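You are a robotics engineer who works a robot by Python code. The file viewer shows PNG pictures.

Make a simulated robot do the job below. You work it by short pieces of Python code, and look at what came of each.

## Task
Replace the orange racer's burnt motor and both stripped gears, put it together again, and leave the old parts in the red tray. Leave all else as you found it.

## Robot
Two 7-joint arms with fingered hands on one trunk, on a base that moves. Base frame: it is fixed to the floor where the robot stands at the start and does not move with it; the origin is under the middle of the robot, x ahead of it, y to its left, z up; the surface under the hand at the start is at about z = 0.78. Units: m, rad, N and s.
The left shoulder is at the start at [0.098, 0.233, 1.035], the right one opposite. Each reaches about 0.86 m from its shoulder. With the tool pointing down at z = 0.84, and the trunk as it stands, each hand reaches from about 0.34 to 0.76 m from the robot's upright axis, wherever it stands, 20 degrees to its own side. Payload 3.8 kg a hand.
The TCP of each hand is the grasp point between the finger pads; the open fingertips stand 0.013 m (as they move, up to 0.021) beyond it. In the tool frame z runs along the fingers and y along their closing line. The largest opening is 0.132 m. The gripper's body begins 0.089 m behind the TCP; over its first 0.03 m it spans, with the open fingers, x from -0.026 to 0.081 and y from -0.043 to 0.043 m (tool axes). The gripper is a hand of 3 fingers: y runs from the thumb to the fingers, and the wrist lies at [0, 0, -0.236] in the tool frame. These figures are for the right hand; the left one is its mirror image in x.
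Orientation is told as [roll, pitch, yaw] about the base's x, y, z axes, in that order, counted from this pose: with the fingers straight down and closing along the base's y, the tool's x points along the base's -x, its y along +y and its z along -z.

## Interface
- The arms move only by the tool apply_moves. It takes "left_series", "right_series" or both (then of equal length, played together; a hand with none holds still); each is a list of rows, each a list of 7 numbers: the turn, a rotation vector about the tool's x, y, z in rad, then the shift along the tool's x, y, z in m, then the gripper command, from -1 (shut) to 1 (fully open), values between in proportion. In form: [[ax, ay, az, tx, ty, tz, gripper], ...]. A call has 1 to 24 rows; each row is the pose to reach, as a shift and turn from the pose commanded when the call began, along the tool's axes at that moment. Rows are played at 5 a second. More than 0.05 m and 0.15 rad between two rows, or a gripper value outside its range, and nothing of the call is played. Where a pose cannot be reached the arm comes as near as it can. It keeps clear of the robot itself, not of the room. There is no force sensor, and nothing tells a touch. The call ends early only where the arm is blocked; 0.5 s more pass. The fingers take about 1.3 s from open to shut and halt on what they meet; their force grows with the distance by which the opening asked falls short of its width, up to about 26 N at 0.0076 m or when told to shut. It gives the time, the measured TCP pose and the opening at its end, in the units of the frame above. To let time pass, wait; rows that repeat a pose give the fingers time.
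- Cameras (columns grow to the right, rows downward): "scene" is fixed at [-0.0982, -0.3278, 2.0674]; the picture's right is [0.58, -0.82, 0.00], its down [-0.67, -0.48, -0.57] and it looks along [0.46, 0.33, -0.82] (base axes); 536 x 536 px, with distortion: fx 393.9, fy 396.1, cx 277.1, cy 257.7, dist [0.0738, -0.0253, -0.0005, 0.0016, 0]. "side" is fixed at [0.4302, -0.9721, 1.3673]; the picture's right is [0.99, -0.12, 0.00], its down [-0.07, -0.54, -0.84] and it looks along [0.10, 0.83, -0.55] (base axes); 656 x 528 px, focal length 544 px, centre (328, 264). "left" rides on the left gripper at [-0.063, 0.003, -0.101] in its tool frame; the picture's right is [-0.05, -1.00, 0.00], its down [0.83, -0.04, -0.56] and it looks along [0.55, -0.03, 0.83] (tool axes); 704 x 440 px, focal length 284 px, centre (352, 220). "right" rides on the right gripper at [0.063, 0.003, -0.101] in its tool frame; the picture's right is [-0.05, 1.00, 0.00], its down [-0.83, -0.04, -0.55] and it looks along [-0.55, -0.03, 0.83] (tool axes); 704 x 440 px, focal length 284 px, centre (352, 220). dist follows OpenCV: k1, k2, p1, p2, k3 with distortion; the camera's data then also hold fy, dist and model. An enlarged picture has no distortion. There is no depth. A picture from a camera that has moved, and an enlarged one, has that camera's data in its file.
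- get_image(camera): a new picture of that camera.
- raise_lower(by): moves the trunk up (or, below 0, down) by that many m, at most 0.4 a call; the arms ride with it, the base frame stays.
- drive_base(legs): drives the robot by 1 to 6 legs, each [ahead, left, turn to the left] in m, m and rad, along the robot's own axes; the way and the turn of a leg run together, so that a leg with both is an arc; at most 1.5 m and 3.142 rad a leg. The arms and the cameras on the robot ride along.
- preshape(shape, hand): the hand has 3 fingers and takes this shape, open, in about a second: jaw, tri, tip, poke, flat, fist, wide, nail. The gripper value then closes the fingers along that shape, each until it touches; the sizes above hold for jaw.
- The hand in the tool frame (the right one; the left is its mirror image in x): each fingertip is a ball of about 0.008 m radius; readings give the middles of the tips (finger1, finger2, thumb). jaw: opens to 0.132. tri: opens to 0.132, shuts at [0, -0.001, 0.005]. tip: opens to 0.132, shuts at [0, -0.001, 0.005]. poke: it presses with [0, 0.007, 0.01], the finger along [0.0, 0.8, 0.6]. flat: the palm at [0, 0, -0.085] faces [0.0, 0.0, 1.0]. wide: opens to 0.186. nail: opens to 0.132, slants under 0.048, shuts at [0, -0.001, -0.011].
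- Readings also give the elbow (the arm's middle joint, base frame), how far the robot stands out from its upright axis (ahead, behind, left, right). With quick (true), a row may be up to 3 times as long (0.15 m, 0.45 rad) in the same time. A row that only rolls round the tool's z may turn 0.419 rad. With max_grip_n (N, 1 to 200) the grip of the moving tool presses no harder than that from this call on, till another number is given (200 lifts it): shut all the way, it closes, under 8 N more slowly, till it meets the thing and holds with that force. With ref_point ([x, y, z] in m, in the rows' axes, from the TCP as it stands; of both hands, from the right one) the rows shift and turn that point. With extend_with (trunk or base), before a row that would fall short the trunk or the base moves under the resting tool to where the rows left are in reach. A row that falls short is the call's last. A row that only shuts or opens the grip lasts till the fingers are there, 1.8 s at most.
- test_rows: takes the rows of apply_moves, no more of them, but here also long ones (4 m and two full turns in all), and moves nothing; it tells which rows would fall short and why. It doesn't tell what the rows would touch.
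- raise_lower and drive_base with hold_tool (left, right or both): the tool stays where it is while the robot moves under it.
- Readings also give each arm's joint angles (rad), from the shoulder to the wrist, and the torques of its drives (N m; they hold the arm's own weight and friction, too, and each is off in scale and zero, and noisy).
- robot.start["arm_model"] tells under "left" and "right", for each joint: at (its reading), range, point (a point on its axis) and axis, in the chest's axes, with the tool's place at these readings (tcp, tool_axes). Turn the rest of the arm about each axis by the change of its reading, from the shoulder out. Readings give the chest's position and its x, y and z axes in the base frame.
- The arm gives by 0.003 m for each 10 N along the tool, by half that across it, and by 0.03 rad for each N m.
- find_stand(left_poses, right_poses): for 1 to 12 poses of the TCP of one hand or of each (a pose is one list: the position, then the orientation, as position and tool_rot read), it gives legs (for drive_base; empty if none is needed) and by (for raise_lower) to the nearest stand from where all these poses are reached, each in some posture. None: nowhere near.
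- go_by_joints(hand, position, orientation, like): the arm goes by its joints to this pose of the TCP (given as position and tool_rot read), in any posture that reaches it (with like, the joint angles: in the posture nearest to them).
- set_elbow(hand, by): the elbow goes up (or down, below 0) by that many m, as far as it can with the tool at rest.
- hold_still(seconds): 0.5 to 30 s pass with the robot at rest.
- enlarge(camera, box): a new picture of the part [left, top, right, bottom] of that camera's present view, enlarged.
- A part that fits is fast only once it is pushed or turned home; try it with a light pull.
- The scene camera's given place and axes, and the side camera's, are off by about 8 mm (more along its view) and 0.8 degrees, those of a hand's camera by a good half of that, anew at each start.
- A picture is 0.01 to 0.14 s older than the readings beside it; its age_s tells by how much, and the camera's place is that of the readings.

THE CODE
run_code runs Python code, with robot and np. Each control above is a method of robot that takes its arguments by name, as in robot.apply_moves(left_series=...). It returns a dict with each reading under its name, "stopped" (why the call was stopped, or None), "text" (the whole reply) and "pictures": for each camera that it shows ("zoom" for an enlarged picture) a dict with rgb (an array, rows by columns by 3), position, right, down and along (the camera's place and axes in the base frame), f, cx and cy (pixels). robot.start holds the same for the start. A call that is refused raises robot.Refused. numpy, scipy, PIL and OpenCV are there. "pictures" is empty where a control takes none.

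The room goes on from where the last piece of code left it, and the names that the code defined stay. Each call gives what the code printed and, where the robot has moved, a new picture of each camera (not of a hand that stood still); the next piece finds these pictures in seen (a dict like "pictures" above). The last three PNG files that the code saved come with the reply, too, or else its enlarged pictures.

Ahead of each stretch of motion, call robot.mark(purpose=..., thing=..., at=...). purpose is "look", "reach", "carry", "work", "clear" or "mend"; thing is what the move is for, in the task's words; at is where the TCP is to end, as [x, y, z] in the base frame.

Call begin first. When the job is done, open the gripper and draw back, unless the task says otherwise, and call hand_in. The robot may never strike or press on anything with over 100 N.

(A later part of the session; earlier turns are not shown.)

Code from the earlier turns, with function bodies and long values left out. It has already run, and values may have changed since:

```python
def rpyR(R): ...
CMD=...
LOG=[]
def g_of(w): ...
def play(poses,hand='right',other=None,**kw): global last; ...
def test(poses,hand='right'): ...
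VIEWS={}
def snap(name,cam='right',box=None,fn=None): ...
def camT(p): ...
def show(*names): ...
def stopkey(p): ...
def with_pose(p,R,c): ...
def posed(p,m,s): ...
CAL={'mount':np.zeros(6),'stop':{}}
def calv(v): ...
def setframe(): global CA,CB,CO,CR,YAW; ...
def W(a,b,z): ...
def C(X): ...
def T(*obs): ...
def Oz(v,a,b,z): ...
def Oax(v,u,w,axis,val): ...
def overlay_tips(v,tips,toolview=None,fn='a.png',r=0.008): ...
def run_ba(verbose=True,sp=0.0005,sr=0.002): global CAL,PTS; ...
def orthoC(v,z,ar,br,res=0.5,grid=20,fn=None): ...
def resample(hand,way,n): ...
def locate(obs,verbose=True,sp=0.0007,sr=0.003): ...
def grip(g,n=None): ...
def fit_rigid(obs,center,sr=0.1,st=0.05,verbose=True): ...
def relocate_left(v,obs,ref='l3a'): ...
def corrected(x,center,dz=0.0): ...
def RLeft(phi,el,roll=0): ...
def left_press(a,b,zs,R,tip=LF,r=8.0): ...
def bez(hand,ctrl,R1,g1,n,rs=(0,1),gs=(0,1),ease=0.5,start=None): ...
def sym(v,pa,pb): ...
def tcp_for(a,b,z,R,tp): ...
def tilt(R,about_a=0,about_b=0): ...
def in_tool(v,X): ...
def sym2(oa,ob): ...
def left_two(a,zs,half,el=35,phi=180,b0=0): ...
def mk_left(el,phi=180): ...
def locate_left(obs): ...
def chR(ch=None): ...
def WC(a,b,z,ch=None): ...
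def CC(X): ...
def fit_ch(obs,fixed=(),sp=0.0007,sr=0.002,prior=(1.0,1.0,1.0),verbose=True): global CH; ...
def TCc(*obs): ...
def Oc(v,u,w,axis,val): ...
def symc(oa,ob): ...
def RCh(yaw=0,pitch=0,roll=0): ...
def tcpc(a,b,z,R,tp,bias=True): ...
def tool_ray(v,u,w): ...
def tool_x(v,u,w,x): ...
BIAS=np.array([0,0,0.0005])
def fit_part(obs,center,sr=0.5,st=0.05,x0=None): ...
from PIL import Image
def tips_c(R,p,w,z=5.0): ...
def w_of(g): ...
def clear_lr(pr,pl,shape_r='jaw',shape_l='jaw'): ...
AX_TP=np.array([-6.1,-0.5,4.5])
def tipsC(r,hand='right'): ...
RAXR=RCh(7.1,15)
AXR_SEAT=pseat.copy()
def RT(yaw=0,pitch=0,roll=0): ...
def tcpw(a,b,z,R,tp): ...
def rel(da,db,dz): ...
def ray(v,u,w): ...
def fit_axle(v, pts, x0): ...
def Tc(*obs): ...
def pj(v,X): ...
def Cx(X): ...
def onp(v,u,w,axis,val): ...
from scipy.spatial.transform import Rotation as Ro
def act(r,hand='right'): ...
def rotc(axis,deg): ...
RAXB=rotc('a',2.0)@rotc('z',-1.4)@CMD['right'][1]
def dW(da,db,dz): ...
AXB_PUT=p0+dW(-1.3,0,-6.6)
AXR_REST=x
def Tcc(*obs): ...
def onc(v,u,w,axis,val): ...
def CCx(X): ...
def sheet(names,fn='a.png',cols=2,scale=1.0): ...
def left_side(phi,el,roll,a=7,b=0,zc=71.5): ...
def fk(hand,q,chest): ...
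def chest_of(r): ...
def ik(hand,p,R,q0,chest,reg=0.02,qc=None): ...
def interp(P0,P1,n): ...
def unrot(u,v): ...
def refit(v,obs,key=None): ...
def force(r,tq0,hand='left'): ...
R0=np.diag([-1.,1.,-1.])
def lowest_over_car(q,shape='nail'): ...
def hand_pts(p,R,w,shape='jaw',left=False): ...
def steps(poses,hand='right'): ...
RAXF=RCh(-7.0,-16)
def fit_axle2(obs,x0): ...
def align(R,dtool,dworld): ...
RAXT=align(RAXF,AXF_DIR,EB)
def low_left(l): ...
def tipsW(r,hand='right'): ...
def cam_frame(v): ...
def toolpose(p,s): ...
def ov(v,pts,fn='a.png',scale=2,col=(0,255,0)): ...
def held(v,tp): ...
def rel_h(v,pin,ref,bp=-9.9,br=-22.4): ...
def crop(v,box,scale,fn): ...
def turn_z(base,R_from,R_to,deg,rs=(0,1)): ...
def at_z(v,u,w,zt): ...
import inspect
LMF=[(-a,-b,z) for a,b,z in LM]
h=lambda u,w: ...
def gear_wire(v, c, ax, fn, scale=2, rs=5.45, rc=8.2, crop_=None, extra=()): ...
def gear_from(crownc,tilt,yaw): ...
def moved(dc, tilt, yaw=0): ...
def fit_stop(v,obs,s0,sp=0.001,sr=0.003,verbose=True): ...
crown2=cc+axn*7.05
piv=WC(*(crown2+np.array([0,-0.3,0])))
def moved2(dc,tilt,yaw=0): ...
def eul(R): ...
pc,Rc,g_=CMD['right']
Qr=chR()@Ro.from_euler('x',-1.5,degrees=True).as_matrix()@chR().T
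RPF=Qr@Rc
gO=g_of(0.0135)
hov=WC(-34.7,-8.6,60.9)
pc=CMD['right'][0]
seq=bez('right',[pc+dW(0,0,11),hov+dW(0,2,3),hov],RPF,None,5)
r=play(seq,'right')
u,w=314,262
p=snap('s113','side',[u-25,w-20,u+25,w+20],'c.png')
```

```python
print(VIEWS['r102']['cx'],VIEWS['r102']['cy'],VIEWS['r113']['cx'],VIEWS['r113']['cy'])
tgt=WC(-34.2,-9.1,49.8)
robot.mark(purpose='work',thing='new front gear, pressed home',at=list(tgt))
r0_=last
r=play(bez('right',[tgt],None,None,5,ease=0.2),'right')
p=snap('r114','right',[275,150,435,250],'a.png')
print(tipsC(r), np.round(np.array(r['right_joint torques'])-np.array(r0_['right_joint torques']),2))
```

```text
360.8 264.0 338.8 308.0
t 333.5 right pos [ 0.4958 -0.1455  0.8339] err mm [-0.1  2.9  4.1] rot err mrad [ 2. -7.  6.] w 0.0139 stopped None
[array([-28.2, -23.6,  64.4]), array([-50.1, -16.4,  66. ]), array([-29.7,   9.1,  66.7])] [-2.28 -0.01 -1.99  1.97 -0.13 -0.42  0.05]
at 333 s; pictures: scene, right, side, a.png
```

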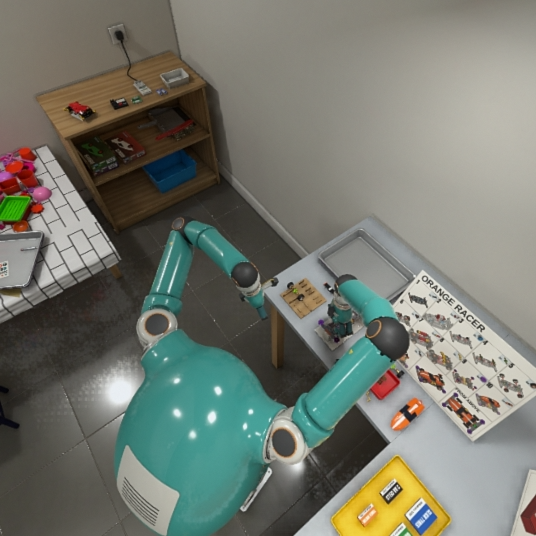

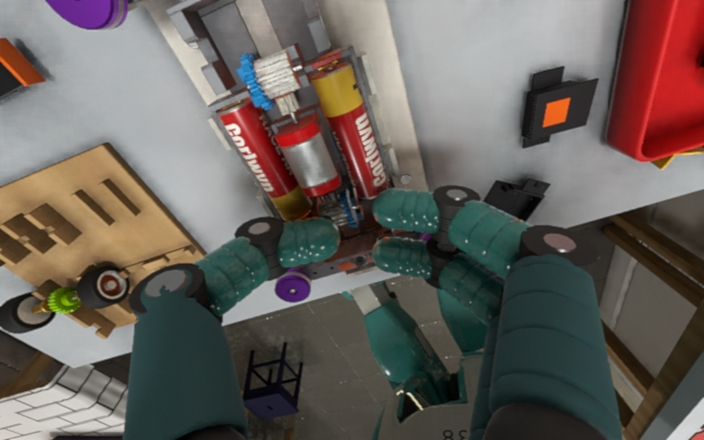

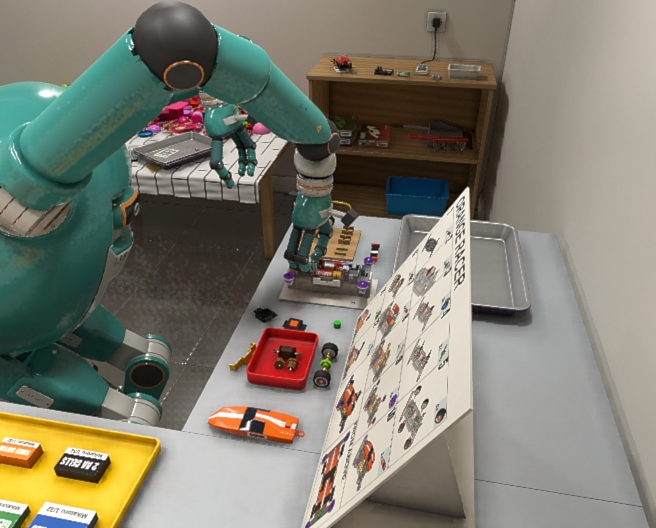

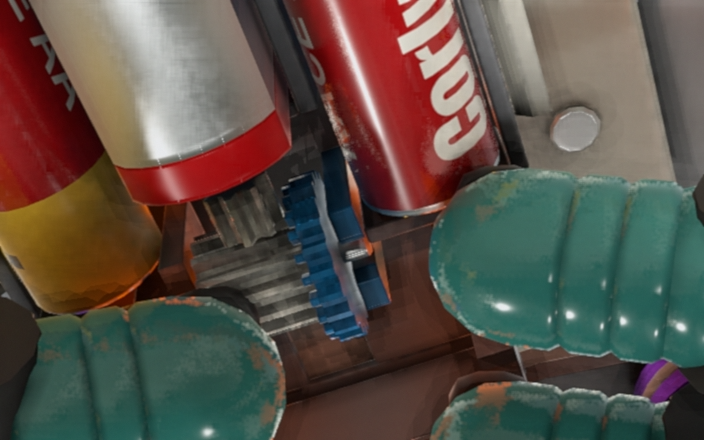

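```python
print(force(r,np.array(r0_['right_joint torques']),'right'))
pc=CMD['right'][0]; tgt=pc+dW(-2,6,48)
robot.mark(purpose='clear',thing='new front gear',at=list(tgt))
r=play(bez('right',[pc+dW(0,0,25),tgt],None,None,4),'right')
p=snap('r115','right',[270,95,430,195],'a.png')
p=snap('s115','side',[305,252,350,286],None)
Image.fromarray(VIEWS['s115']['rgb']).resize((1312,1056),Image.LANCZOS).save('b.png')
for i,l in enumerate(LOG):
    if l[0]=='right' and l[2].get('right_grip_width',0)>0.06 and 150<l[2]['t']<260:
        print(i, l[2]['t'], l[2]['right_shape'], np.round(CC(l[1][0]),1), eul(l[1][1]), round(w_of(l[1][2]),1), l[2]['right_grip_width'])
```

```text
[-1.6 -3.4 -4. ]
t 334.6 right pos [ 0.4946 -0.1424  0.8789] err mm [-1.2 -0.4  1.1] rot err mrad [-1. -4.  1.] w 0.013 stopped None
65 150.2 nail [-52.8 196.6  23.6] [ 6.  12.   2.2] 80.0 0.0774
77 214.4 nail [-46.1  -1.5  80.9] [ -6.8 -16.    0.2] 90.0 0.0899
78 226.0 nail [-38.5  -1.1  55.6] [ -6.2 -16.    0.2] 64.0 0.0692
79 228.0 nail [-39.8  -1.1  68.6] [ -6.2 -16.    0.2] 64.0 0.0679
80 236.5 nail [  37.6 -211.5   18.7] [ -7.3 -16.   -2.3] 86.0 0.0892
at 335 s; pictures: scene, right, side, a.png, b.png
```

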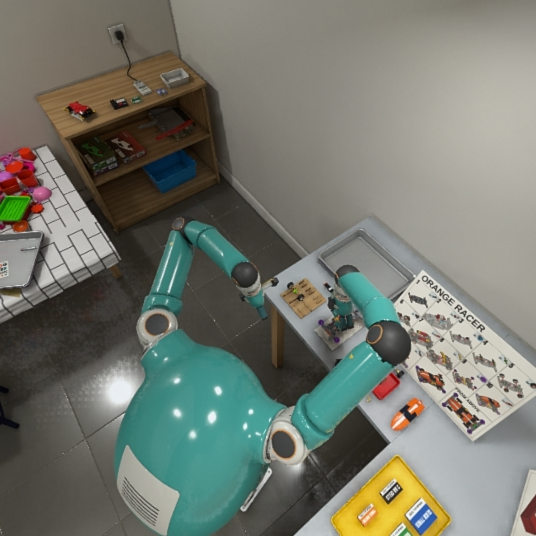

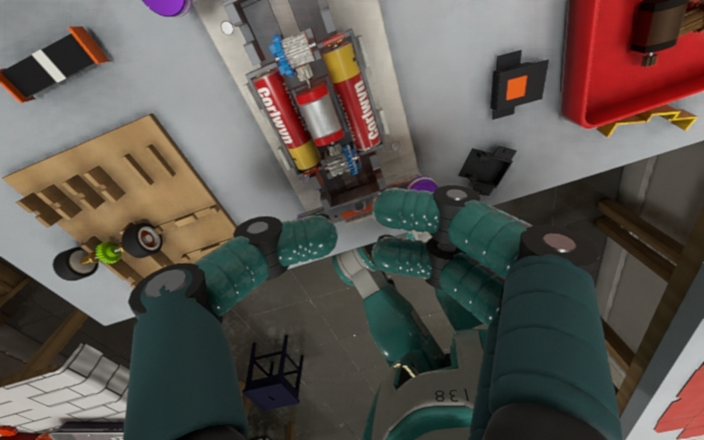

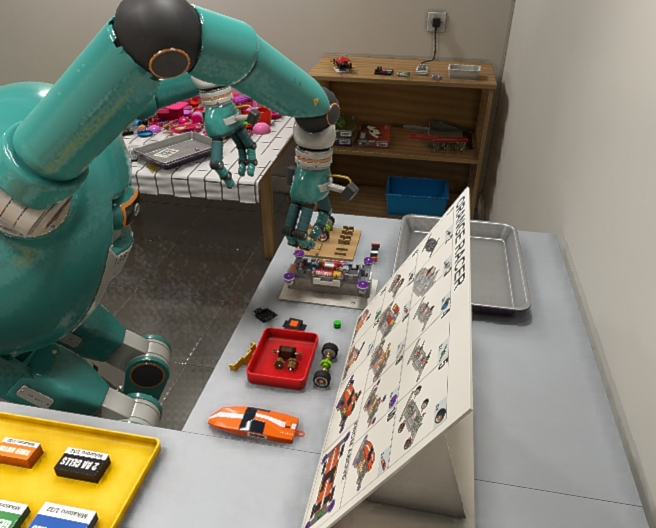

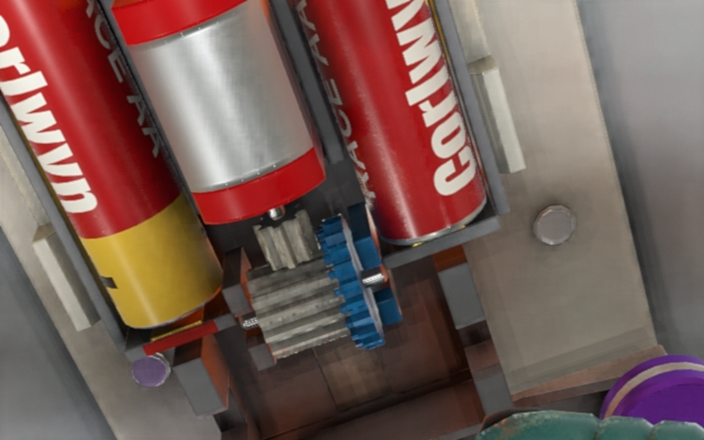

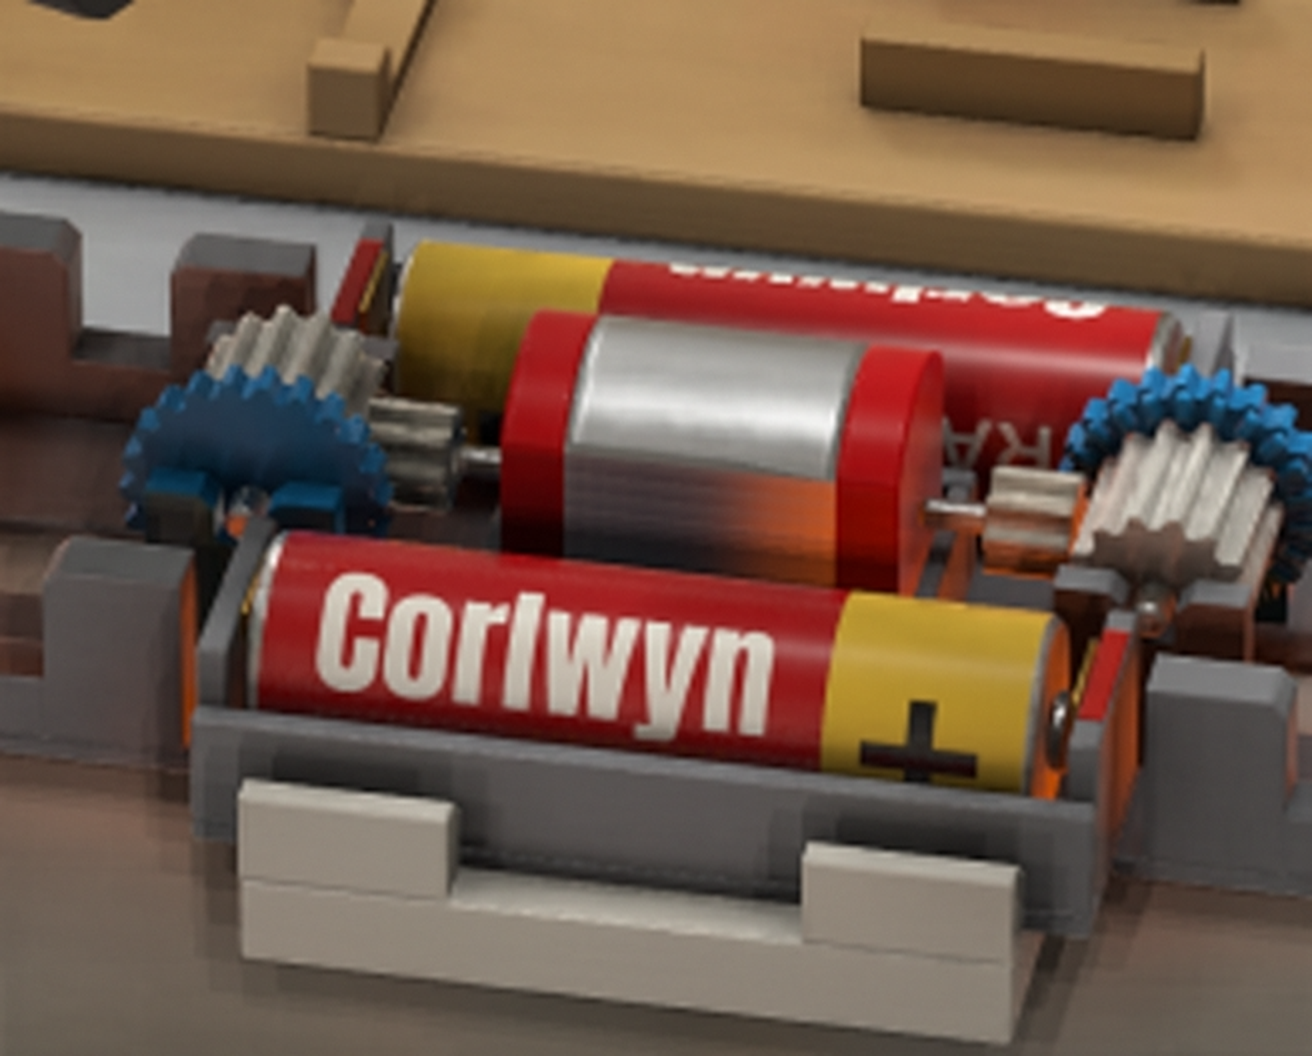

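```python
names=[k for k in VIEWS if k[0]=='s' and VIEWS[k]['f']>3000]
print([(k,int(VIEWS[k]['f'])) for k in names])
def same_crop(v,X,half_mm=13,size=600):
    (u,w),z=pj(v,X); s=VIEWS[v]['f']/z/1000*half_mm
    return Image.fromarray(VIEWS[v]['rgb']).transform((size,size),Image.EXTENT,(u+0.5-s,w+0.5-s,u+0.5+s,w+0.5+s),Image.BICUBIC)
p=snap('s115f','side',[303,259,325,277],None)
p=snap('s115r','side',[334,262,356,280],None)
X=WC(-28.9,-8,54)
ims=[same_crop('s115f',X),same_crop('s115r',WC(28.9,-8,54))]
im=Image.new('RGB',(1200,600)); [im.paste(a,(600*i,0)) for i,a in enumerate(ims)]; im.save('a.png')
```

```text
[('s2a', 3241), ('s2t', 4099), ('s3t', 3587), ('s4t', 3587), ('s5t', 3587), ('s5a', 3241), ('s6a', 3241), ('s7a', 3241), ('s7b', 4782), ('s10a', 3241), ('s11a', 3241), ('s12a', 3587), ('s12b', 4415), ('s15', 3826), ('s17', 3826), ('s18', 3826), ('s19', 3826), ('s21', 3826), ('s22', 3826), ('s22z', 8199), ('s23z', 8199), ('s24z', 8199), ('s25z', 8199), ('s26z', 6377), ('s27z', 4415), ('s32b', 3241), ('s35', 3241), ('s36', 4099), ('s37', 4099), ('s37b', 3188), ('s38', 4099), ('s39', 4099), ('s40', 4099), ('s41', 4099), ('s42', 3587), ('s43', 3241), ('s43z', 7756), ('s44', 3376), ('s44z', 6377), ('s45', 4099), ('s46', 4099), ('s47', 4099), ('s48', 4099), ('s49', 4099), ('s50', 4099), ('s51', 4456), ('s53', 4782), ('s55', 3188), ('s56', 4415), ('s57', 4415), ('s58', 4415), ('s58b', 8199), ('s59', 3565), ('s59b', 5942), ('s59c', 5571), ('s60', 5571), ('s61', 5571), ('s61b', 8696), ('s62', 5518), ('s63', 5518), ('s64', 5518), ('s65', 5518), ('s66', 3753), ('s67', 4415), ('s68', 4415), ('s69', 4415), ('s70', 4415), ('s71', 4415), ('s72', 4415), ('s72c', 5093), ('s73', 4415), ('s74', 4415), ('s75', 3587), ('s76', 4415), ('s77', 4415), ('s78', 4415), ('s79', 3395), ('s80',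 3395), ('s80b', 7971), ('s80c', 8440), ('s81', 5518), ('s82', 5518), ('s83', 5518), ('s84', 3395), ('s85', 5485), ('s85b', 3241), ('s87', 5485), ('s87c', 4415), ('s88', 7174), ('s89', 7174), ('s90', 7971), ('s90b', 8696), ('s91', 7971), ('s92', 7971), ('s93', 7971), ('s94', 7130), ('s94b', 7971), ('s96', 7130), ('s97', 5518), ('s100', 8696), ('s101', 8696), ('s102', 8696), ('s103', 8696), ('s104', 8696), ('s105', 7130), ('s107', 7130), ('s108', 3565), ('s110z', 7130), ('s111', 7130), ('s112', 7130), ('s113', 7130), ('s115', 7923)]
at 335 s; pictures: a.png
```

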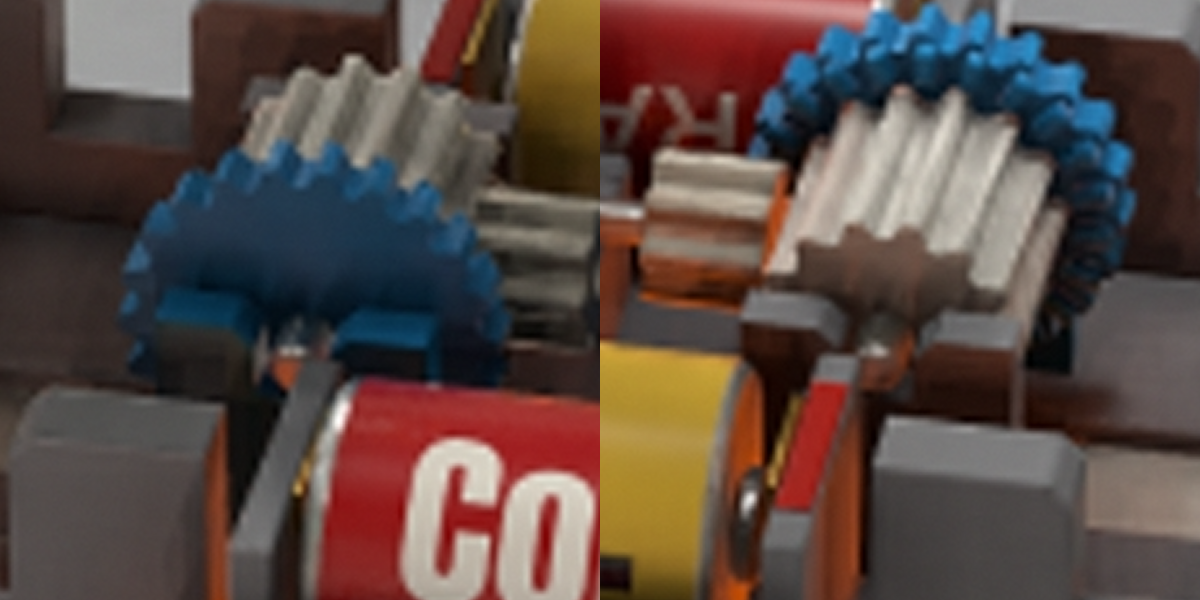

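```python
for i in range(52,82):
    l=LOG[i]; hd=l[0]
    print(i, hd, l[2]['t'], l[2][hd+'_shape'], np.round(CC(l[1][0]),1), eul(l[1][1]), round(w_of(l[1][2]),1), l[2][hd+'_grip_width'], [[float(x) for x in np.round(np.array(t)*1000,1)] for t in l[2][hd+'_fingertips']])
for n in ['AXR_REST','AXB_PUT','AX_TP','AXR_SEAT','AXF_REST','AXF_PUT','AXF_TP','AXF_SEAT']:
    v=globals()[n]; print(n, v)
print(eul(RAXR),eul(RAXB),eul(RAXF),eul(RAXT))
```

```text
52 right 118.7 nail [34.9 -0.3 63.1] [ 0.5  0.  -0. ] 34.0 0.0317 [[12.0, 24.6, -9.2], [-12.0, 25.1, -9.7], [0.1, -26.7, -12.0]]
53 right 120.2 nail [34.7 -5.6 59.7] [4.2 5.4 4.8] 28.0 0.0271 [[12.3, 21.8, -10.8], [-11.6, 21.7, -11.3], [0.2, -22.7, -11.8]]
54 right 121.2 nail [34.7 -5.6 59.7] [4.2 5.4 4.8] 12.0 0.018 [[12.2, 16.0, -10.7], [-11.5, 15.7, -10.9], [-0.9, -19.2, -12.5]]
55 right 123.6 nail [46.7 -5.7 83.7] [ 0.5  0.  -0. ] 12.0 0.0169 [[12.8, 15.0, -10.7], [-11.5, 15.7, -10.9], [0.0, -18.0, -11.9]]
56 right 127.5 nail [ -40.6 -122.8    9. ] [89.8  0.  -0. ] 12.0 0.0161 [[12.4, 14.5, -9.5], [-11.9, 16.2, -9.7], [0.0, -18.0, -11.9]]
57 right 128.3 nail [ -40.6 -122.8    4.3] [89.8  0.  -0. ] 12.0 0.0157 [[12.4, 14.5, -9.5], [-11.3, 16.0, -11.3], [0.0, -18.0, -11.9]]
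58 right 129.8 nail [ -40.6 -122.8    4.3] [89.8  0.  -0. ] 30.0 0.0285 [[11.8, 23.4, -10.6], [-12.1, 21.9, -11.2], [-0.9, -23.9, -12.2]]
59 right 133.8 nail [43.8 -0.8 82.7] [ 8.1 15.  -0.1] 92.0 0.0881 [[12.1, 53.3, 6.1], [-12.0, 53.1, 4.9], [-0.6, -55.2, 4.0]]
60 right 135.1 nail [35.9 -0.5 55.1] [ 8.  15.  -0.1] 85.0 0.0831 [[12.0, 49.2, 6.5], [-12.3, 49.0, 4.9], [-0.3, -50.2, 3.7]]
61 right 141.3 nail [36.7 -0.5 54.4] [ 7.5 15.  -0.1] 64.0 0.0699 [[11.8, 31.4, 2.4], [-11.1, 43.9, 3.6], [0.3, -40.7, 3.4]]
62 right 142.6 nail [36.7 -0.5 63.9] [ 7.5 15.  -0.1] 64.0 0.0697 [[11.5, 25.7, 2.2], [-12.7, 46.1, 4.7], [0.1, -39.0, 2.6]]
63 right 146.7 nail [-49.8 194.7  55.8] [ 7.4 12.  -0.1] 64.0 0.0691 [[11.7, 31.8, 1.9], [-12.8, 44.7, 4.6], [0.3, -41.1, 3.5]]
64 right 147.7 nail [-51.5 196.6  30.2] [ 6.  12.   2.2] 64.0 0.0691 [[11.7, 31.8, 1.9], [-12.8, 44.7, 4.6], [-0.1, -39.6, 3.0]]
65 right 150.2 nail [-52.8 196.6  23.6] [ 6.  12.   2.2] 80.0 0.0774 [[11.2, 37.1, 5.2], [-12.3, 49.7, 4.8], [0.1, -46.5, 4.4]]
66 right 154.8 nail [34.2 -0.8 69.5] [-17.6  -3.    4. ] 13.5 0.0125 [[12.5, 14.0, -10.4], [-11.9, 15.3, -9.8], [-0.7, -16.7, -12.0]]
67 right 161.4 nail [34.2 -0.8 52.3] [-17.6  -3.    4. ] 13.5 0.0125 [[12.5, 14.0, -10.4], [-11.9, 15.3, -9.8], [-0.7, -16.7, -12.0]]
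68 right 165.6 nail [34.2 -0.8 51.8] [-17.6  -3.    4. ] 3.0 0.0091 [[11.8, 12.0, -10.9], [-11.9, 10.0, -13.3], [0.3, -12.6, -13.0]]
69 right 167.9 nail [34.2 -0.8 65.8] [-17.6  -3.    4. ] 3.0 0.0065 [[11.8, 12.0, -10.9], [-11.9, 10.0, -13.3], [-0.2, -13.1, -12.0]]
70 right 177.3 nail [ -12.9 -213.9   16.5] [-12.2   0.    2. ] 3.0 0.0065 [[11.8, 12.0, -10.9], [-11.9, 10.0, -13.3], [-0.2, -13.1, -12.0]]
71 right 184.7 nail [-38.4  -0.1  68.5] [-29.   -4.6   3.4] 27.0 0.0257 [[12.1, 21.1, -9.0], [-12.1, 22.1, -10.0], [0.2, -21.3, -11.6]]
72 right 187.2 nail [-36.9  -0.1  64.5] [ 0.4 -3.   1.5] 27.0 0.0264 [[12.1, 21.1, -9.0], [-11.9, 20.5, -10.7], [0.2, -21.3, -11.6]]
73 right 191.2 nail [-36.   -0.9  53.9] [ 0.7 -1.5  2.2] 27.0 0.0271 [[12.5, 20.9, -10.8], [-11.9, 20.5, -10.7], [0.2, -21.3, -11.6]]
74 right 192.4 nail [-36.   -0.9  53.9] [ 0.7 -1.5  2.2] 11.0 0.0201 [[10.9, 17.4, -11.3], [-11.7, 16.7, -11.6], [-0.5, -19.1, -13.3]]
75 right 194.6 nail [-36.   -0.9  62.9] [ 0.7 -1.5  2.2] 11.0 0.0156 [[12.0, 14.9, -10.4], [-12.6, 14.8, -11.3], [0.1, -17.9, -12.2]]
76 right 201.5 nail [-42.4 -75.8   6. ] [89.8  0.  -0. ] 11.0 0.0156 [[11.2, 16.0, -10.0], [-12.6, 14.8, -11.3], [0.1, -17.9, -12.2]]
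77 right 214.4 nail [-46.1  -1.5  80.9] [ -6.8 -16.    0.2] 90.0 0.0899 [[11.9, 52.9, 5.9], [-12.6, 52.0, 6.1], [0.3, -54.3, 4.1]]
78 right 226.0 nail [-38.5  -1.1  55.6] [ -6.2 -16.    0.2] 64.0 0.0692 [[12.0, 43.2, 1.9], [-11.3, 30.8, 0.7], [0.1, -41.6, 3.9]]
79 right 228.0 nail [-39.8  -1.1  68.6] [ -6.2 -16.    0.2] 64.0 0.0679 [[11.9, 44.2, 0.9], [-11.6, 28.1, -0.7], [-0.2, -41.8, 3.0]]
80 right 236.5 nail [  37.6 -211.5   18.7] [ -7.3 -16.   -2.3] 86.0 0.0892 [[11.4, 51.1, 4.8], [-12.5, 53.2, 5.6], [0.5, -52.6, 4.2]]
81 right 243.9 nail [-37.8  -3.7  68. ] [20.2  2.  -2. ] 13.5 0.0127 [[12.4, 14.7, -9.5], [-12.0, 14.7, -11.1], [-0.4, -16.3, -12.7]]
AXR_REST [-47.508  201.9013  18.5869  -0.0038   0.0378]
AXB_PUT [0.5394 0.0535 0.8036]
AX_TP [-6.1 -0.5  4.5]
AXR_SEAT [ 0.5662 -0.1612  0.8344]
AXF_REST [  33.3219 -208.3082   12.877     0.0029   -0.005 ]
AXF_PUT [ 0.5043 -0.3629  0.7993]
AXF_TP [ 6.1 -0.5  5. ]
AXF_SEAT [array([ 0.4941, -0.1395,  0.8356]), array([[-0.8797,  0.3953,  0.2642],
       [ 0.3889,  0.9179, -0.0786],
       [-0.2736,  0.0336, -0.9613]]), array([-1.0141,  0.3276,  0.9071])]
[ 7.5 15.  -0.1] [ 6.  12.   2.2] [ -6.2 -16.    0.2] [ -7.3 -16.   -2.3]
at 335 s; pictures: none, as the robot has not moved
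```

```python
print([ (k, int(VIEWS[k]['f']), [float(x) for x in np.round(CC(VIEWS[k]['cmd'][0]),0)]) for k in VIEWS if k[0]=='r' and k[1:3].isdigit() and 54<=int(k[1:3])<=79 and not k[1:4].isdigit()])
p=snap('r115x','right',[45,195,185,300],'a.png')
Image.fromarray(VIEWS['r61']['rgb']).save('b.png')
```

```text
[('r54full', 283, [-41.0, -123.0, 4.0]), ('r55b', 1189, [44.0, -1.0, 83.0]), ('r55c', 1665, [44.0, -1.0, 83.0]), ('r55d', 1041, [44.0, -1.0, 83.0]), ('r58b', 1665, [37.0, -0.0, 64.0]), ('r58c', 1052, [37.0, -0.0, 64.0]), ('r59b', 1041, [-50.0, 195.0, 56.0]), ('r59c', 1817, [-50.0, 195.0, 56.0]), ('r59d', 1315, [-50.0, 195.0, 56.0]), ('r62b', 1388, [34.0, -1.0, 70.0]), ('r62c', 780, [34.0, -1.0, 70.0]), ('r68b', 1249, [-37.0, -0.0, 64.0]), ('r70f', 283, [-36.0, -1.0, 63.0]), ('r71f', 283, [-42.0, -76.0, 6.0]), ('r71b', 960, [-42.0, -76.0, 6.0]), ('r72b', 1249, [-46.0, -2.0, 81.0]), ('r72c', 1086, [-46.0, -2.0, 81.0]), ('r75f', 283, [38.0, -212.0, 19.0]), ('r76b', 1249, [-38.0, -4.0, 68.0])]
at 335 s; pictures: a.png, b.png
```

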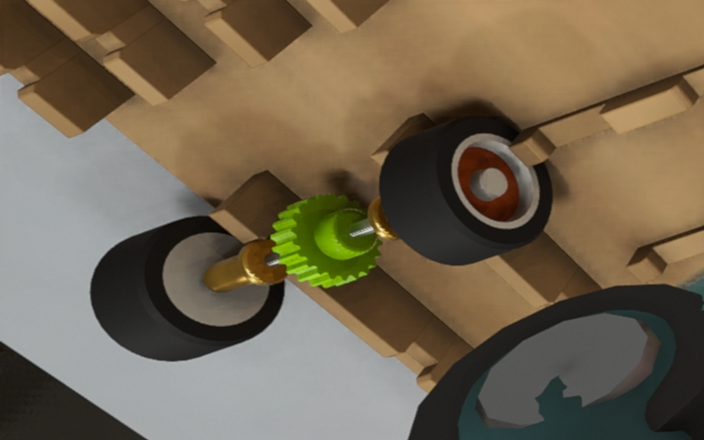

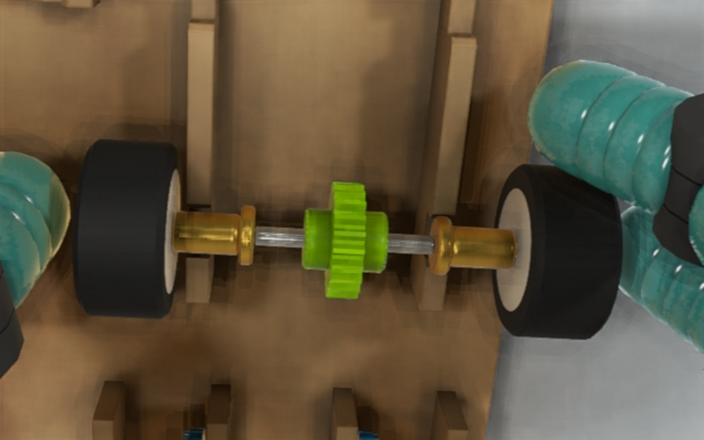

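```python
CAL['stop'][stopkey(VIEWS['r115x'])]=CAL['stop'][stopkey(VIEWS['r111'])].copy()
d=np.array([AXR_REST[3],1,AXR_REST[4]]); d/=np.linalg.norm(d)
ov('r115x',[W(*(AXR_REST[:3]+d*s)) for s in (-37.5,-25.3,-14.4,0,14.4,25.3)],'a.png')
for k in ['r56','r57','r58','r60']:
    if k in VIEWS: print(k,int(VIEWS[k]['f']),np.round(CC(VIEWS[k]['cmd'][0]),1), VIEWS[k]['cx'],VIEWS[k]['cy'])
Image.fromarray(VIEWS['r57']['rgb']).resize((1408,880),Image.LANCZOS).save('b.png')
Image.fromarray(VIEWS['r58']['rgb']).resize((1408,880),Image.LANCZOS).save('c.png')
print(np.round(C(AXB_PUT),1), np.round(C(AXB_PUT+RAXB@np.array(AX_TP)/1000),1), np.round(CC(AXR_SEAT+RAXR@np.array(AX_TP)/1000),1))
```

```text
r56 520 [35.9 -0.5 55.1] 337.3 220.0
r57 520 [36.7 -0.5 54.4] 337.3 220.0
r58 520 [36.7 -0.5 63.9] 337.3 220.0
r60 892 [-51.5 196.6  30.2] 311.1 220.0
[-53.1 197.4  23.6] [-48.1 197.8  18. ] [41.4 -0.2 48.5]
at 335 s; pictures: a.png, b.png, c.png
```

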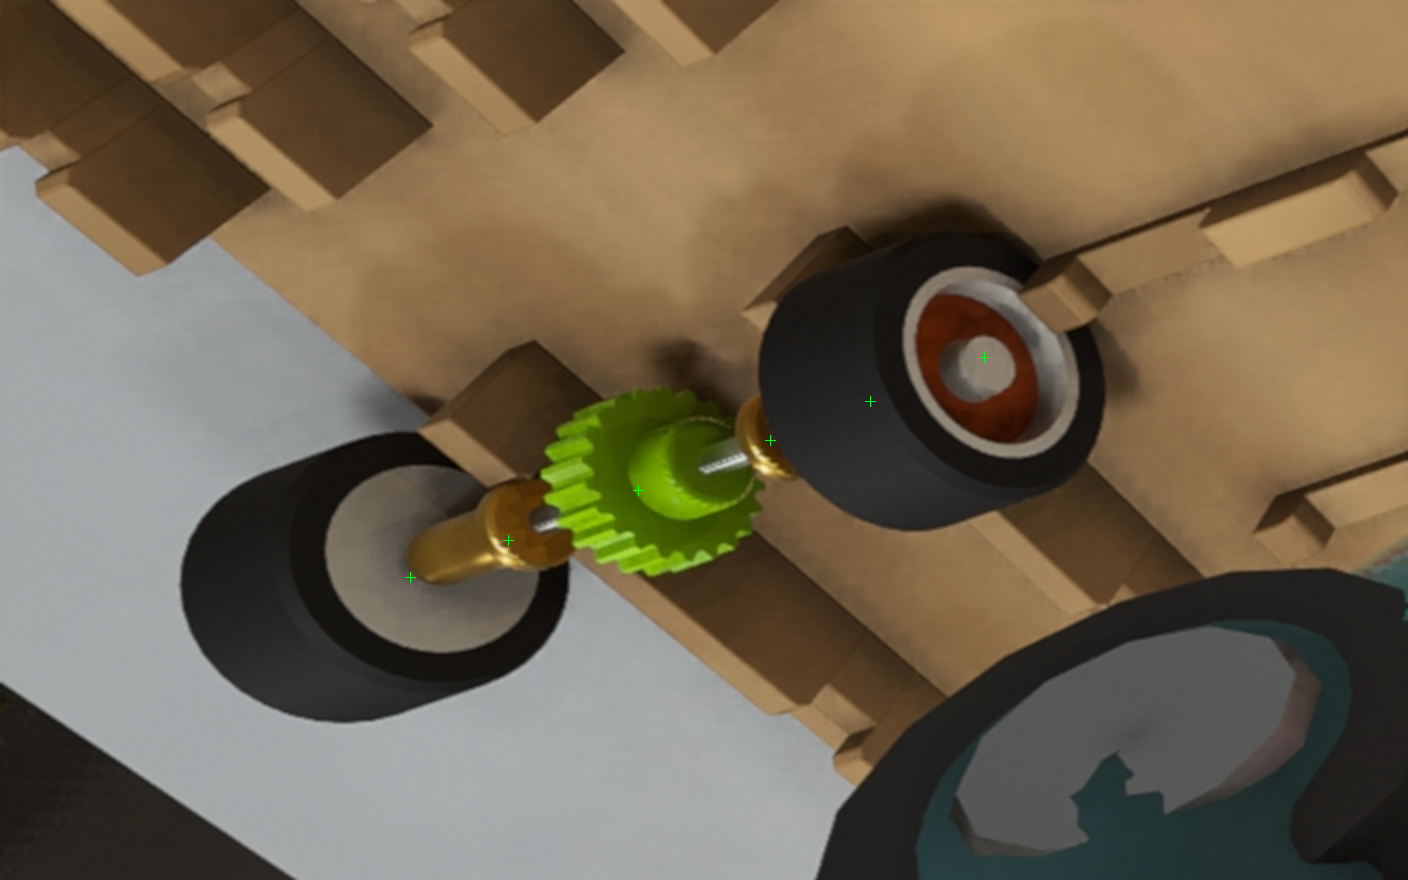

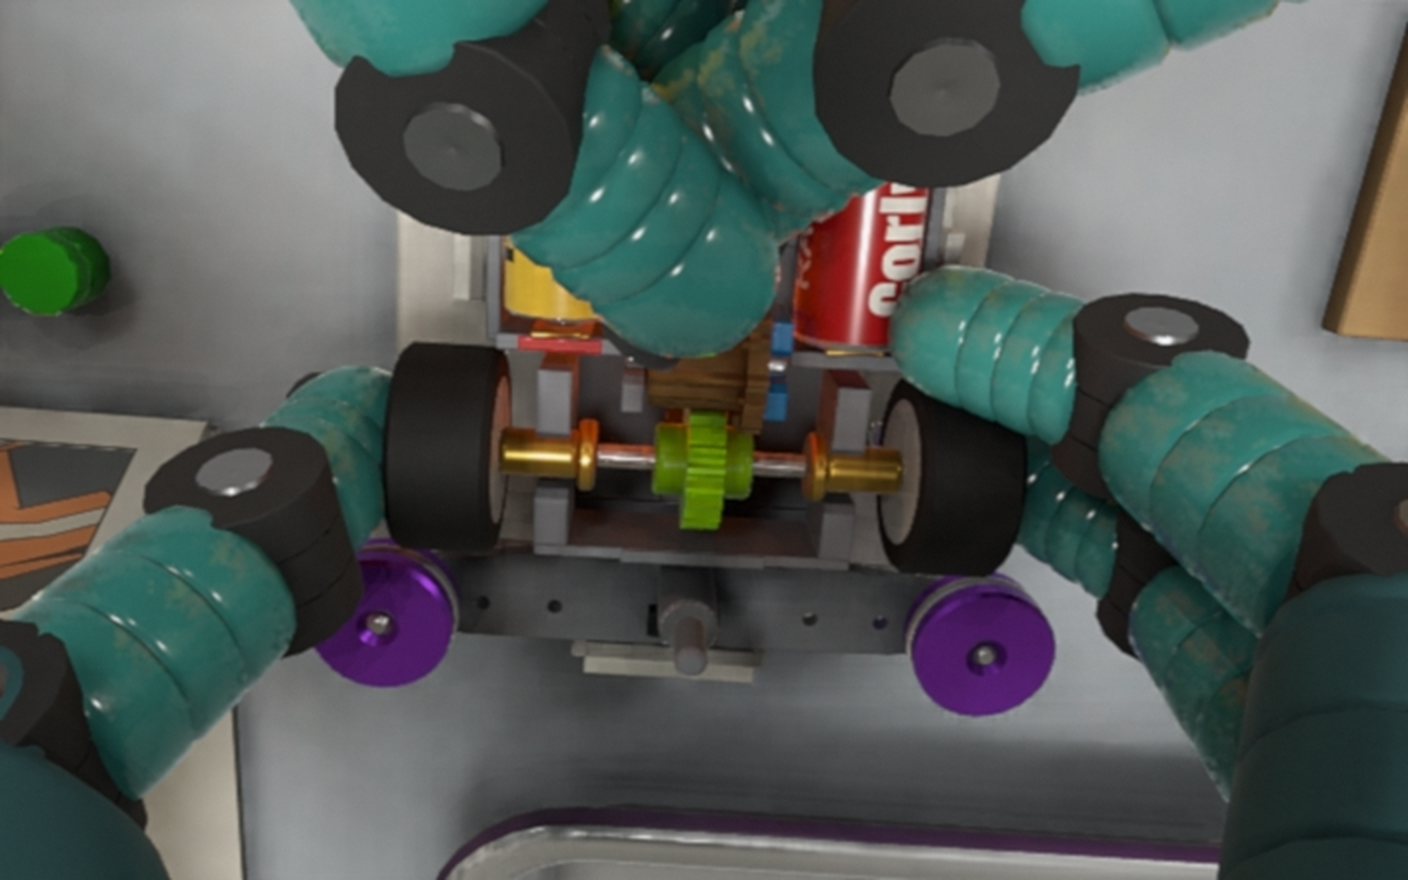

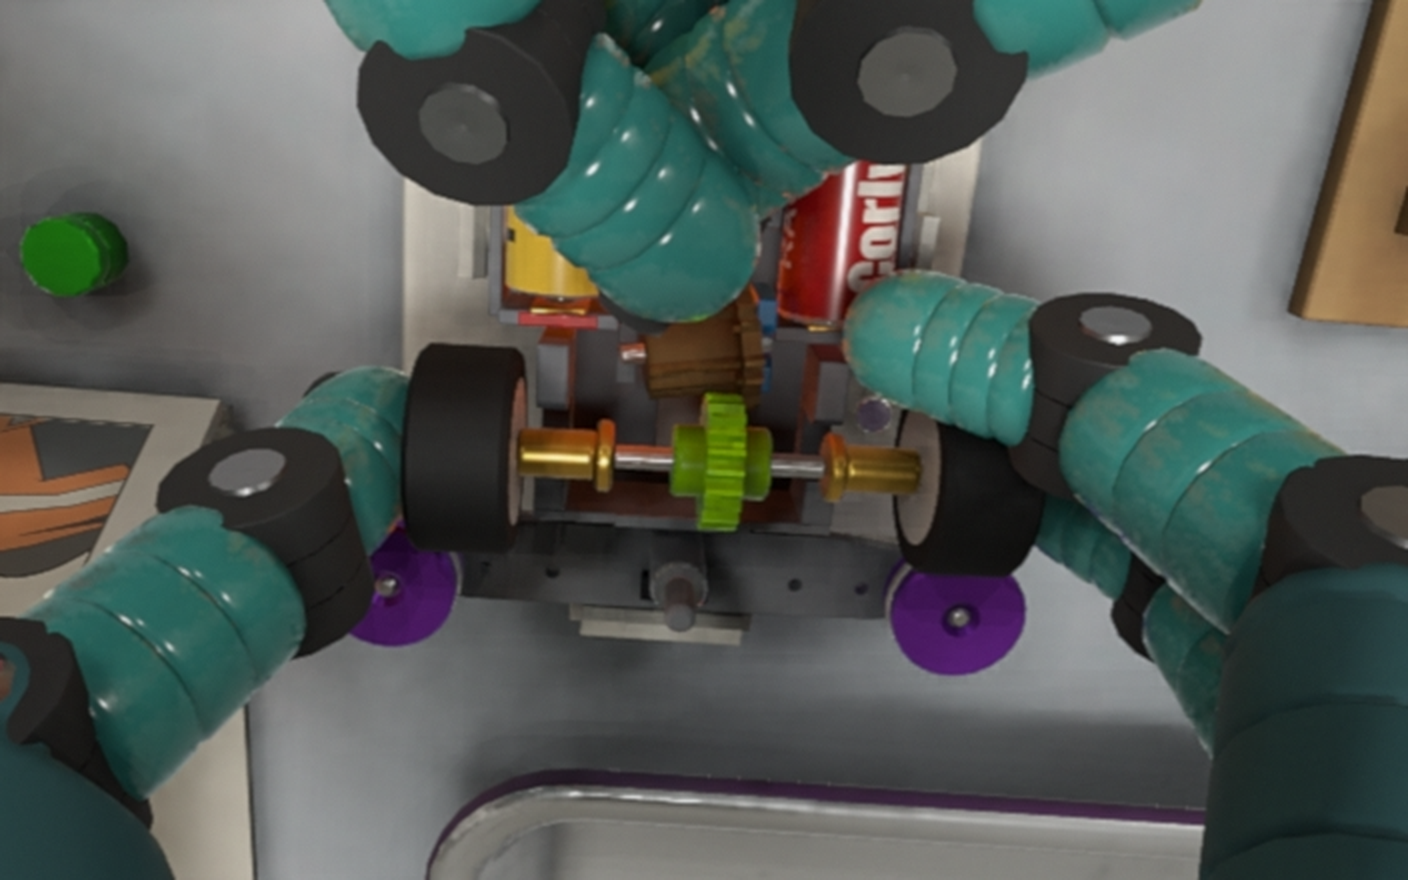

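```python
for q in [(1018,293),(1050,275),(1093,315),(1062,332),(1075,257),(1110,295)]:
    print(q, onp('r115x',*h(*q),2,11.3))
print(onp('r115x',*h(985,365),2,17.2))
RPK=RT(7.5,13,2.2)
axc=AXR_REST[:3]+np.array([0,0,2.0])
hov=tcpw(axc[0],axc[1]-0.5,axc[2]+26,RPK,AX_TP)
pc,Rc,g_=CMD['right']
base=bez('right',[pc+dW(0,60,15),hov+dW(0,-20,70),hov],None,g_of(0.088),24,gs=(0.1,0.7),ease=0.6)
for deg in (200,204,206):
    seq=turn_z(base,Rc,RPK,deg); print(deg,steps(seq,'right'))
print(eul(Rc),eul(RPK))
```

```text
(1018, 293) [-45.  162.2  11.3]
(1050, 275) [-44.4 158.2  11.3]
(1093, 315) [-49.6 157.8  11.3]
(1062, 332) [-50.2 161.7  11.3]
(1075, 257) [-43.6 154.8  11.3]
(1110, 295) [-48.3 154.9  11.3]
[-48.  165.   17.2]
200 (np.float64(0.012283085268408728), np.float64(0.14955632439912706))
204 (np.float64(0.012283085268408728), np.float64(0.14957165567661626))
206 (np.float64(0.012283085268408728), np.float64(0.14957943176581714))
[163.    3.   -3.2] [ 7.3 13.   2.2]
at 335 s; pictures: none, as the robot has not moved
```

```python
RPK=RT(7.0,13,0)
hov=tcpw(-47.5,201.4,46,RPK,AX_TP)
base=bez('right',[pc+dW(0,60,15),hov+dW(0,-20,70),hov],None,g_of(0.088),24,gs=(0.1,0.7),ease=0.6)
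seq=turn_z(base,Rc,RPK,204); print(steps(seq,'right')); test(seq,'right')
print(min(clear_lr(q,CMD['left'],'nail')[0] for q in seq), [lowest_over_car(q) for q in seq][:14])
robot.mark(purpose='reach',thing='rear axle',at=list(hov+dW(0,0,-26)))
r=play(seq,'right')
p=snap('r116','right',[235,120,475,270],None)
ov('r116',[W(*(AXR_REST[:3]+d*s)) for s in (-25.3,-14.4,0,14.4,25.3)],'a.png')
print(tipsW(r), np.round(r['right_joint angles'],2))
```

```text
(np.float64(0.012302424302696405), np.float64(0.14903471718787858))
right hand would fall short: row 22, 23, 24 (row 22: joint 5, 7 at its end (1 is at the shoulder); short by 0.004 m and 2.897 rad; another posture of the arm reaches the last pose; with extend_with the robot looks for a place from which the rows are in reach)
right fingertips at the last pose, as now bent (base frame): [[0.534, 0.073, 0.845], [0.557, 0.069, 0.84], [0.54, 0.041, 0.843]]
75.4 [99.8, 101.1, 102.4, 103.7, 105.0, 108.6, 109.6, 110.4, 110.9, 131.8, None, None, None, None]
t 339.8 right pos [0.5407 0.0579 0.8323] err mm [-0.4  1.   1. ] rot err mrad [ 0. -2.  6.] w 0.0853 stopped None
[array([-72.8, 251.9,  50.1]), array([-48.8, 255.3,  47. ]), array([-46.9, 149.5,  46.6])] [ 2.26  0.48 -1.53  1.06  2.03 -1.54 -0.36]
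at 340 s; pictures: scene, right, side, a.png
```

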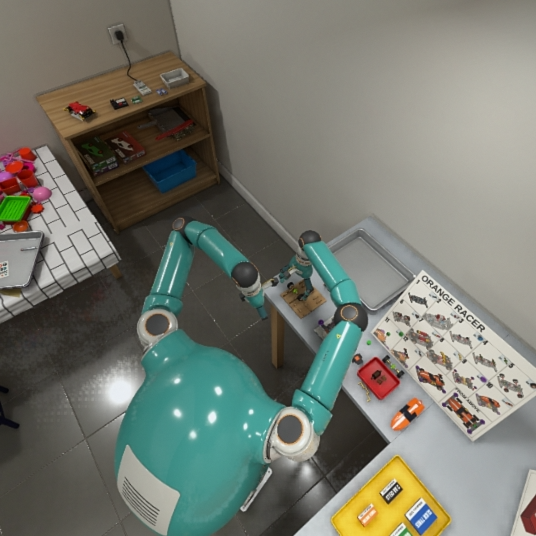

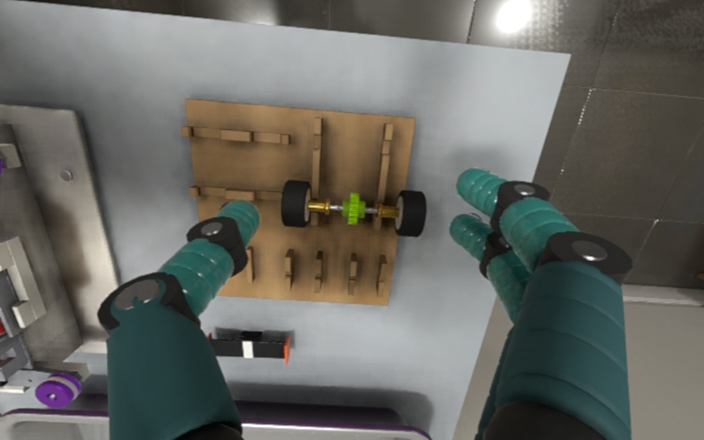

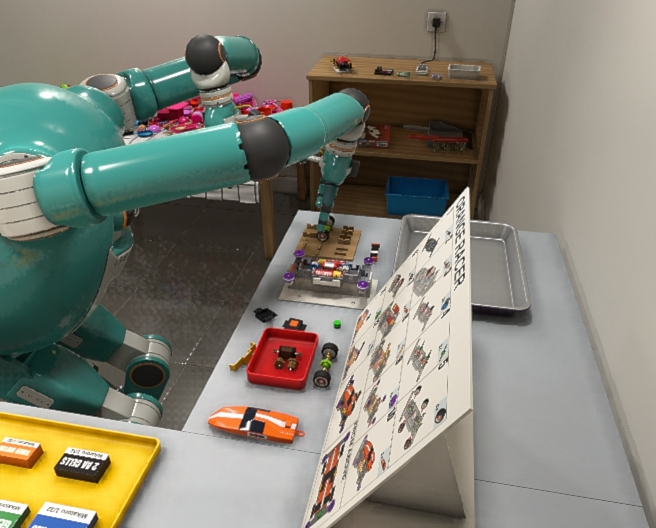

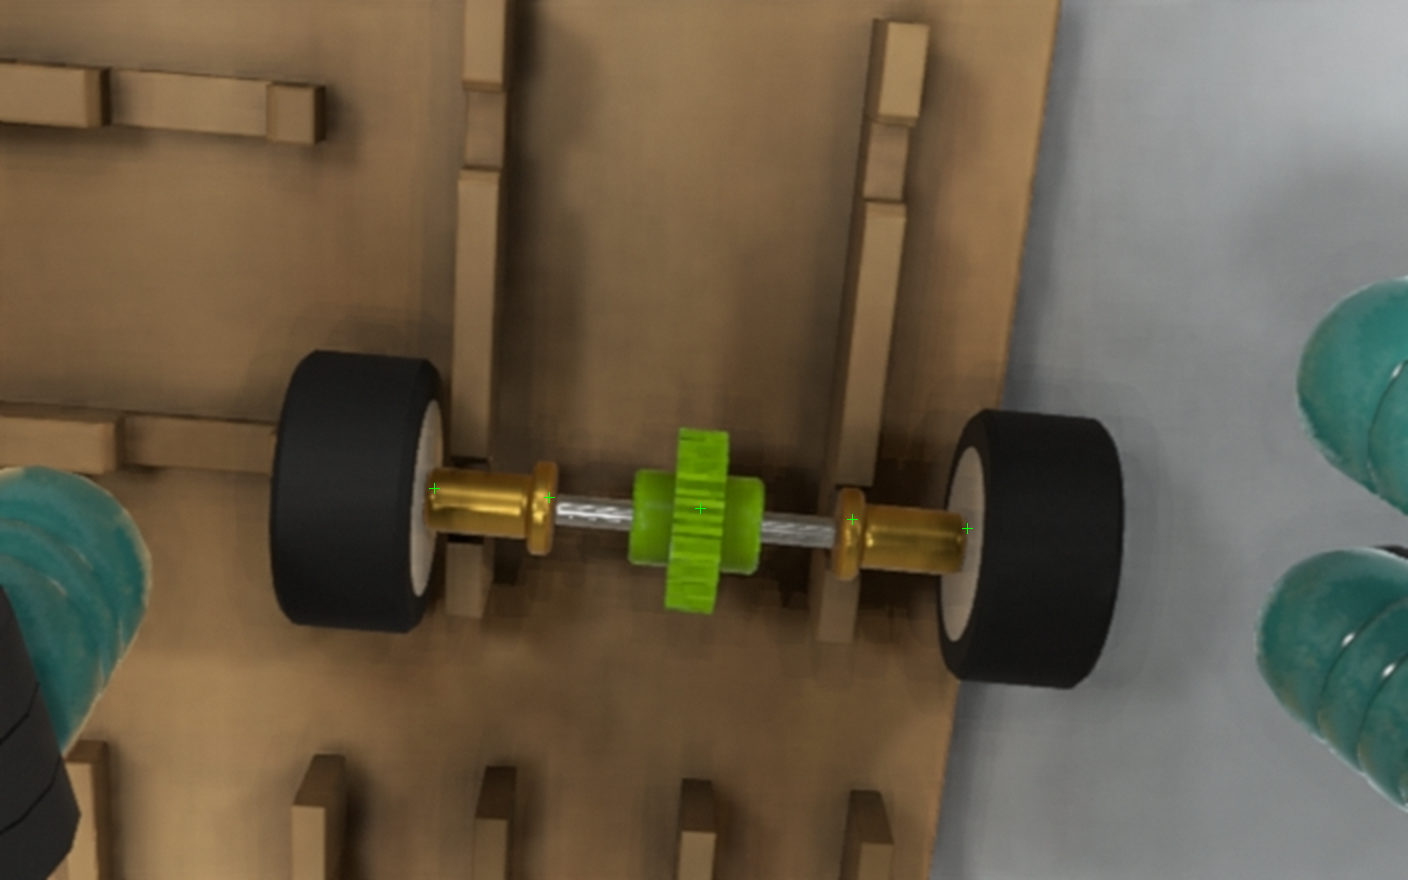

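```python
o116=[('r116',-25.3,*h(428,499)),('r116',-14.4,*h(542,507)),('r116',14.4,*h(849,534)),('r116',25.3,*h(963,543))]
for v_,s,u,w in o116: print(s,onp(v_,u,w,2,18.6+0.0378*s-0.8))
print(onp('r116',*h(275,430),2,11.3-0.8),onp('r116',*h(120,418),2,11.3-0.8),onp('r116',*h(115,470),2,11.3-0.8))
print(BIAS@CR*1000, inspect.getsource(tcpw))
```

```text
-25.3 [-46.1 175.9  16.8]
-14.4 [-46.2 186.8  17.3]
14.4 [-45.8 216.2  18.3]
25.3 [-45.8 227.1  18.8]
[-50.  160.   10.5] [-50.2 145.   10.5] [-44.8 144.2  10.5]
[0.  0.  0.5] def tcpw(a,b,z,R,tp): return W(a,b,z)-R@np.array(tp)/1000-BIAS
at 340 s; pictures: none, as the robot has not moved
```

```python
RPK=RT(7.8,13,-0.5)
tgt=tcpw(-46.0,201.0,20.6,RPK,AX_TP)
seq=bez('right',[tgt],RPK,g_of(0.082),5,gs=(0.3,1))
r=play(seq+[(tgt,RPK,g_of(0.064))],'right',max_grip_n=14)
p=snap('r117','right',[235,150,475,300],'a.png')
print(tipsW(r))
```

```text
t 342.9 right pos [0.5424 0.0564 0.8065] err mm [-0.   0.3  0.6] rot err mrad [-0.  3. -4.] w 0.0681 stopped None
[array([-65.8, 227.7,  30.5]), array([-45.4, 246.6,  24. ]), array([-47. , 159.3,  22.4])]
at 343 s; pictures: scene, right, side, a.png
```

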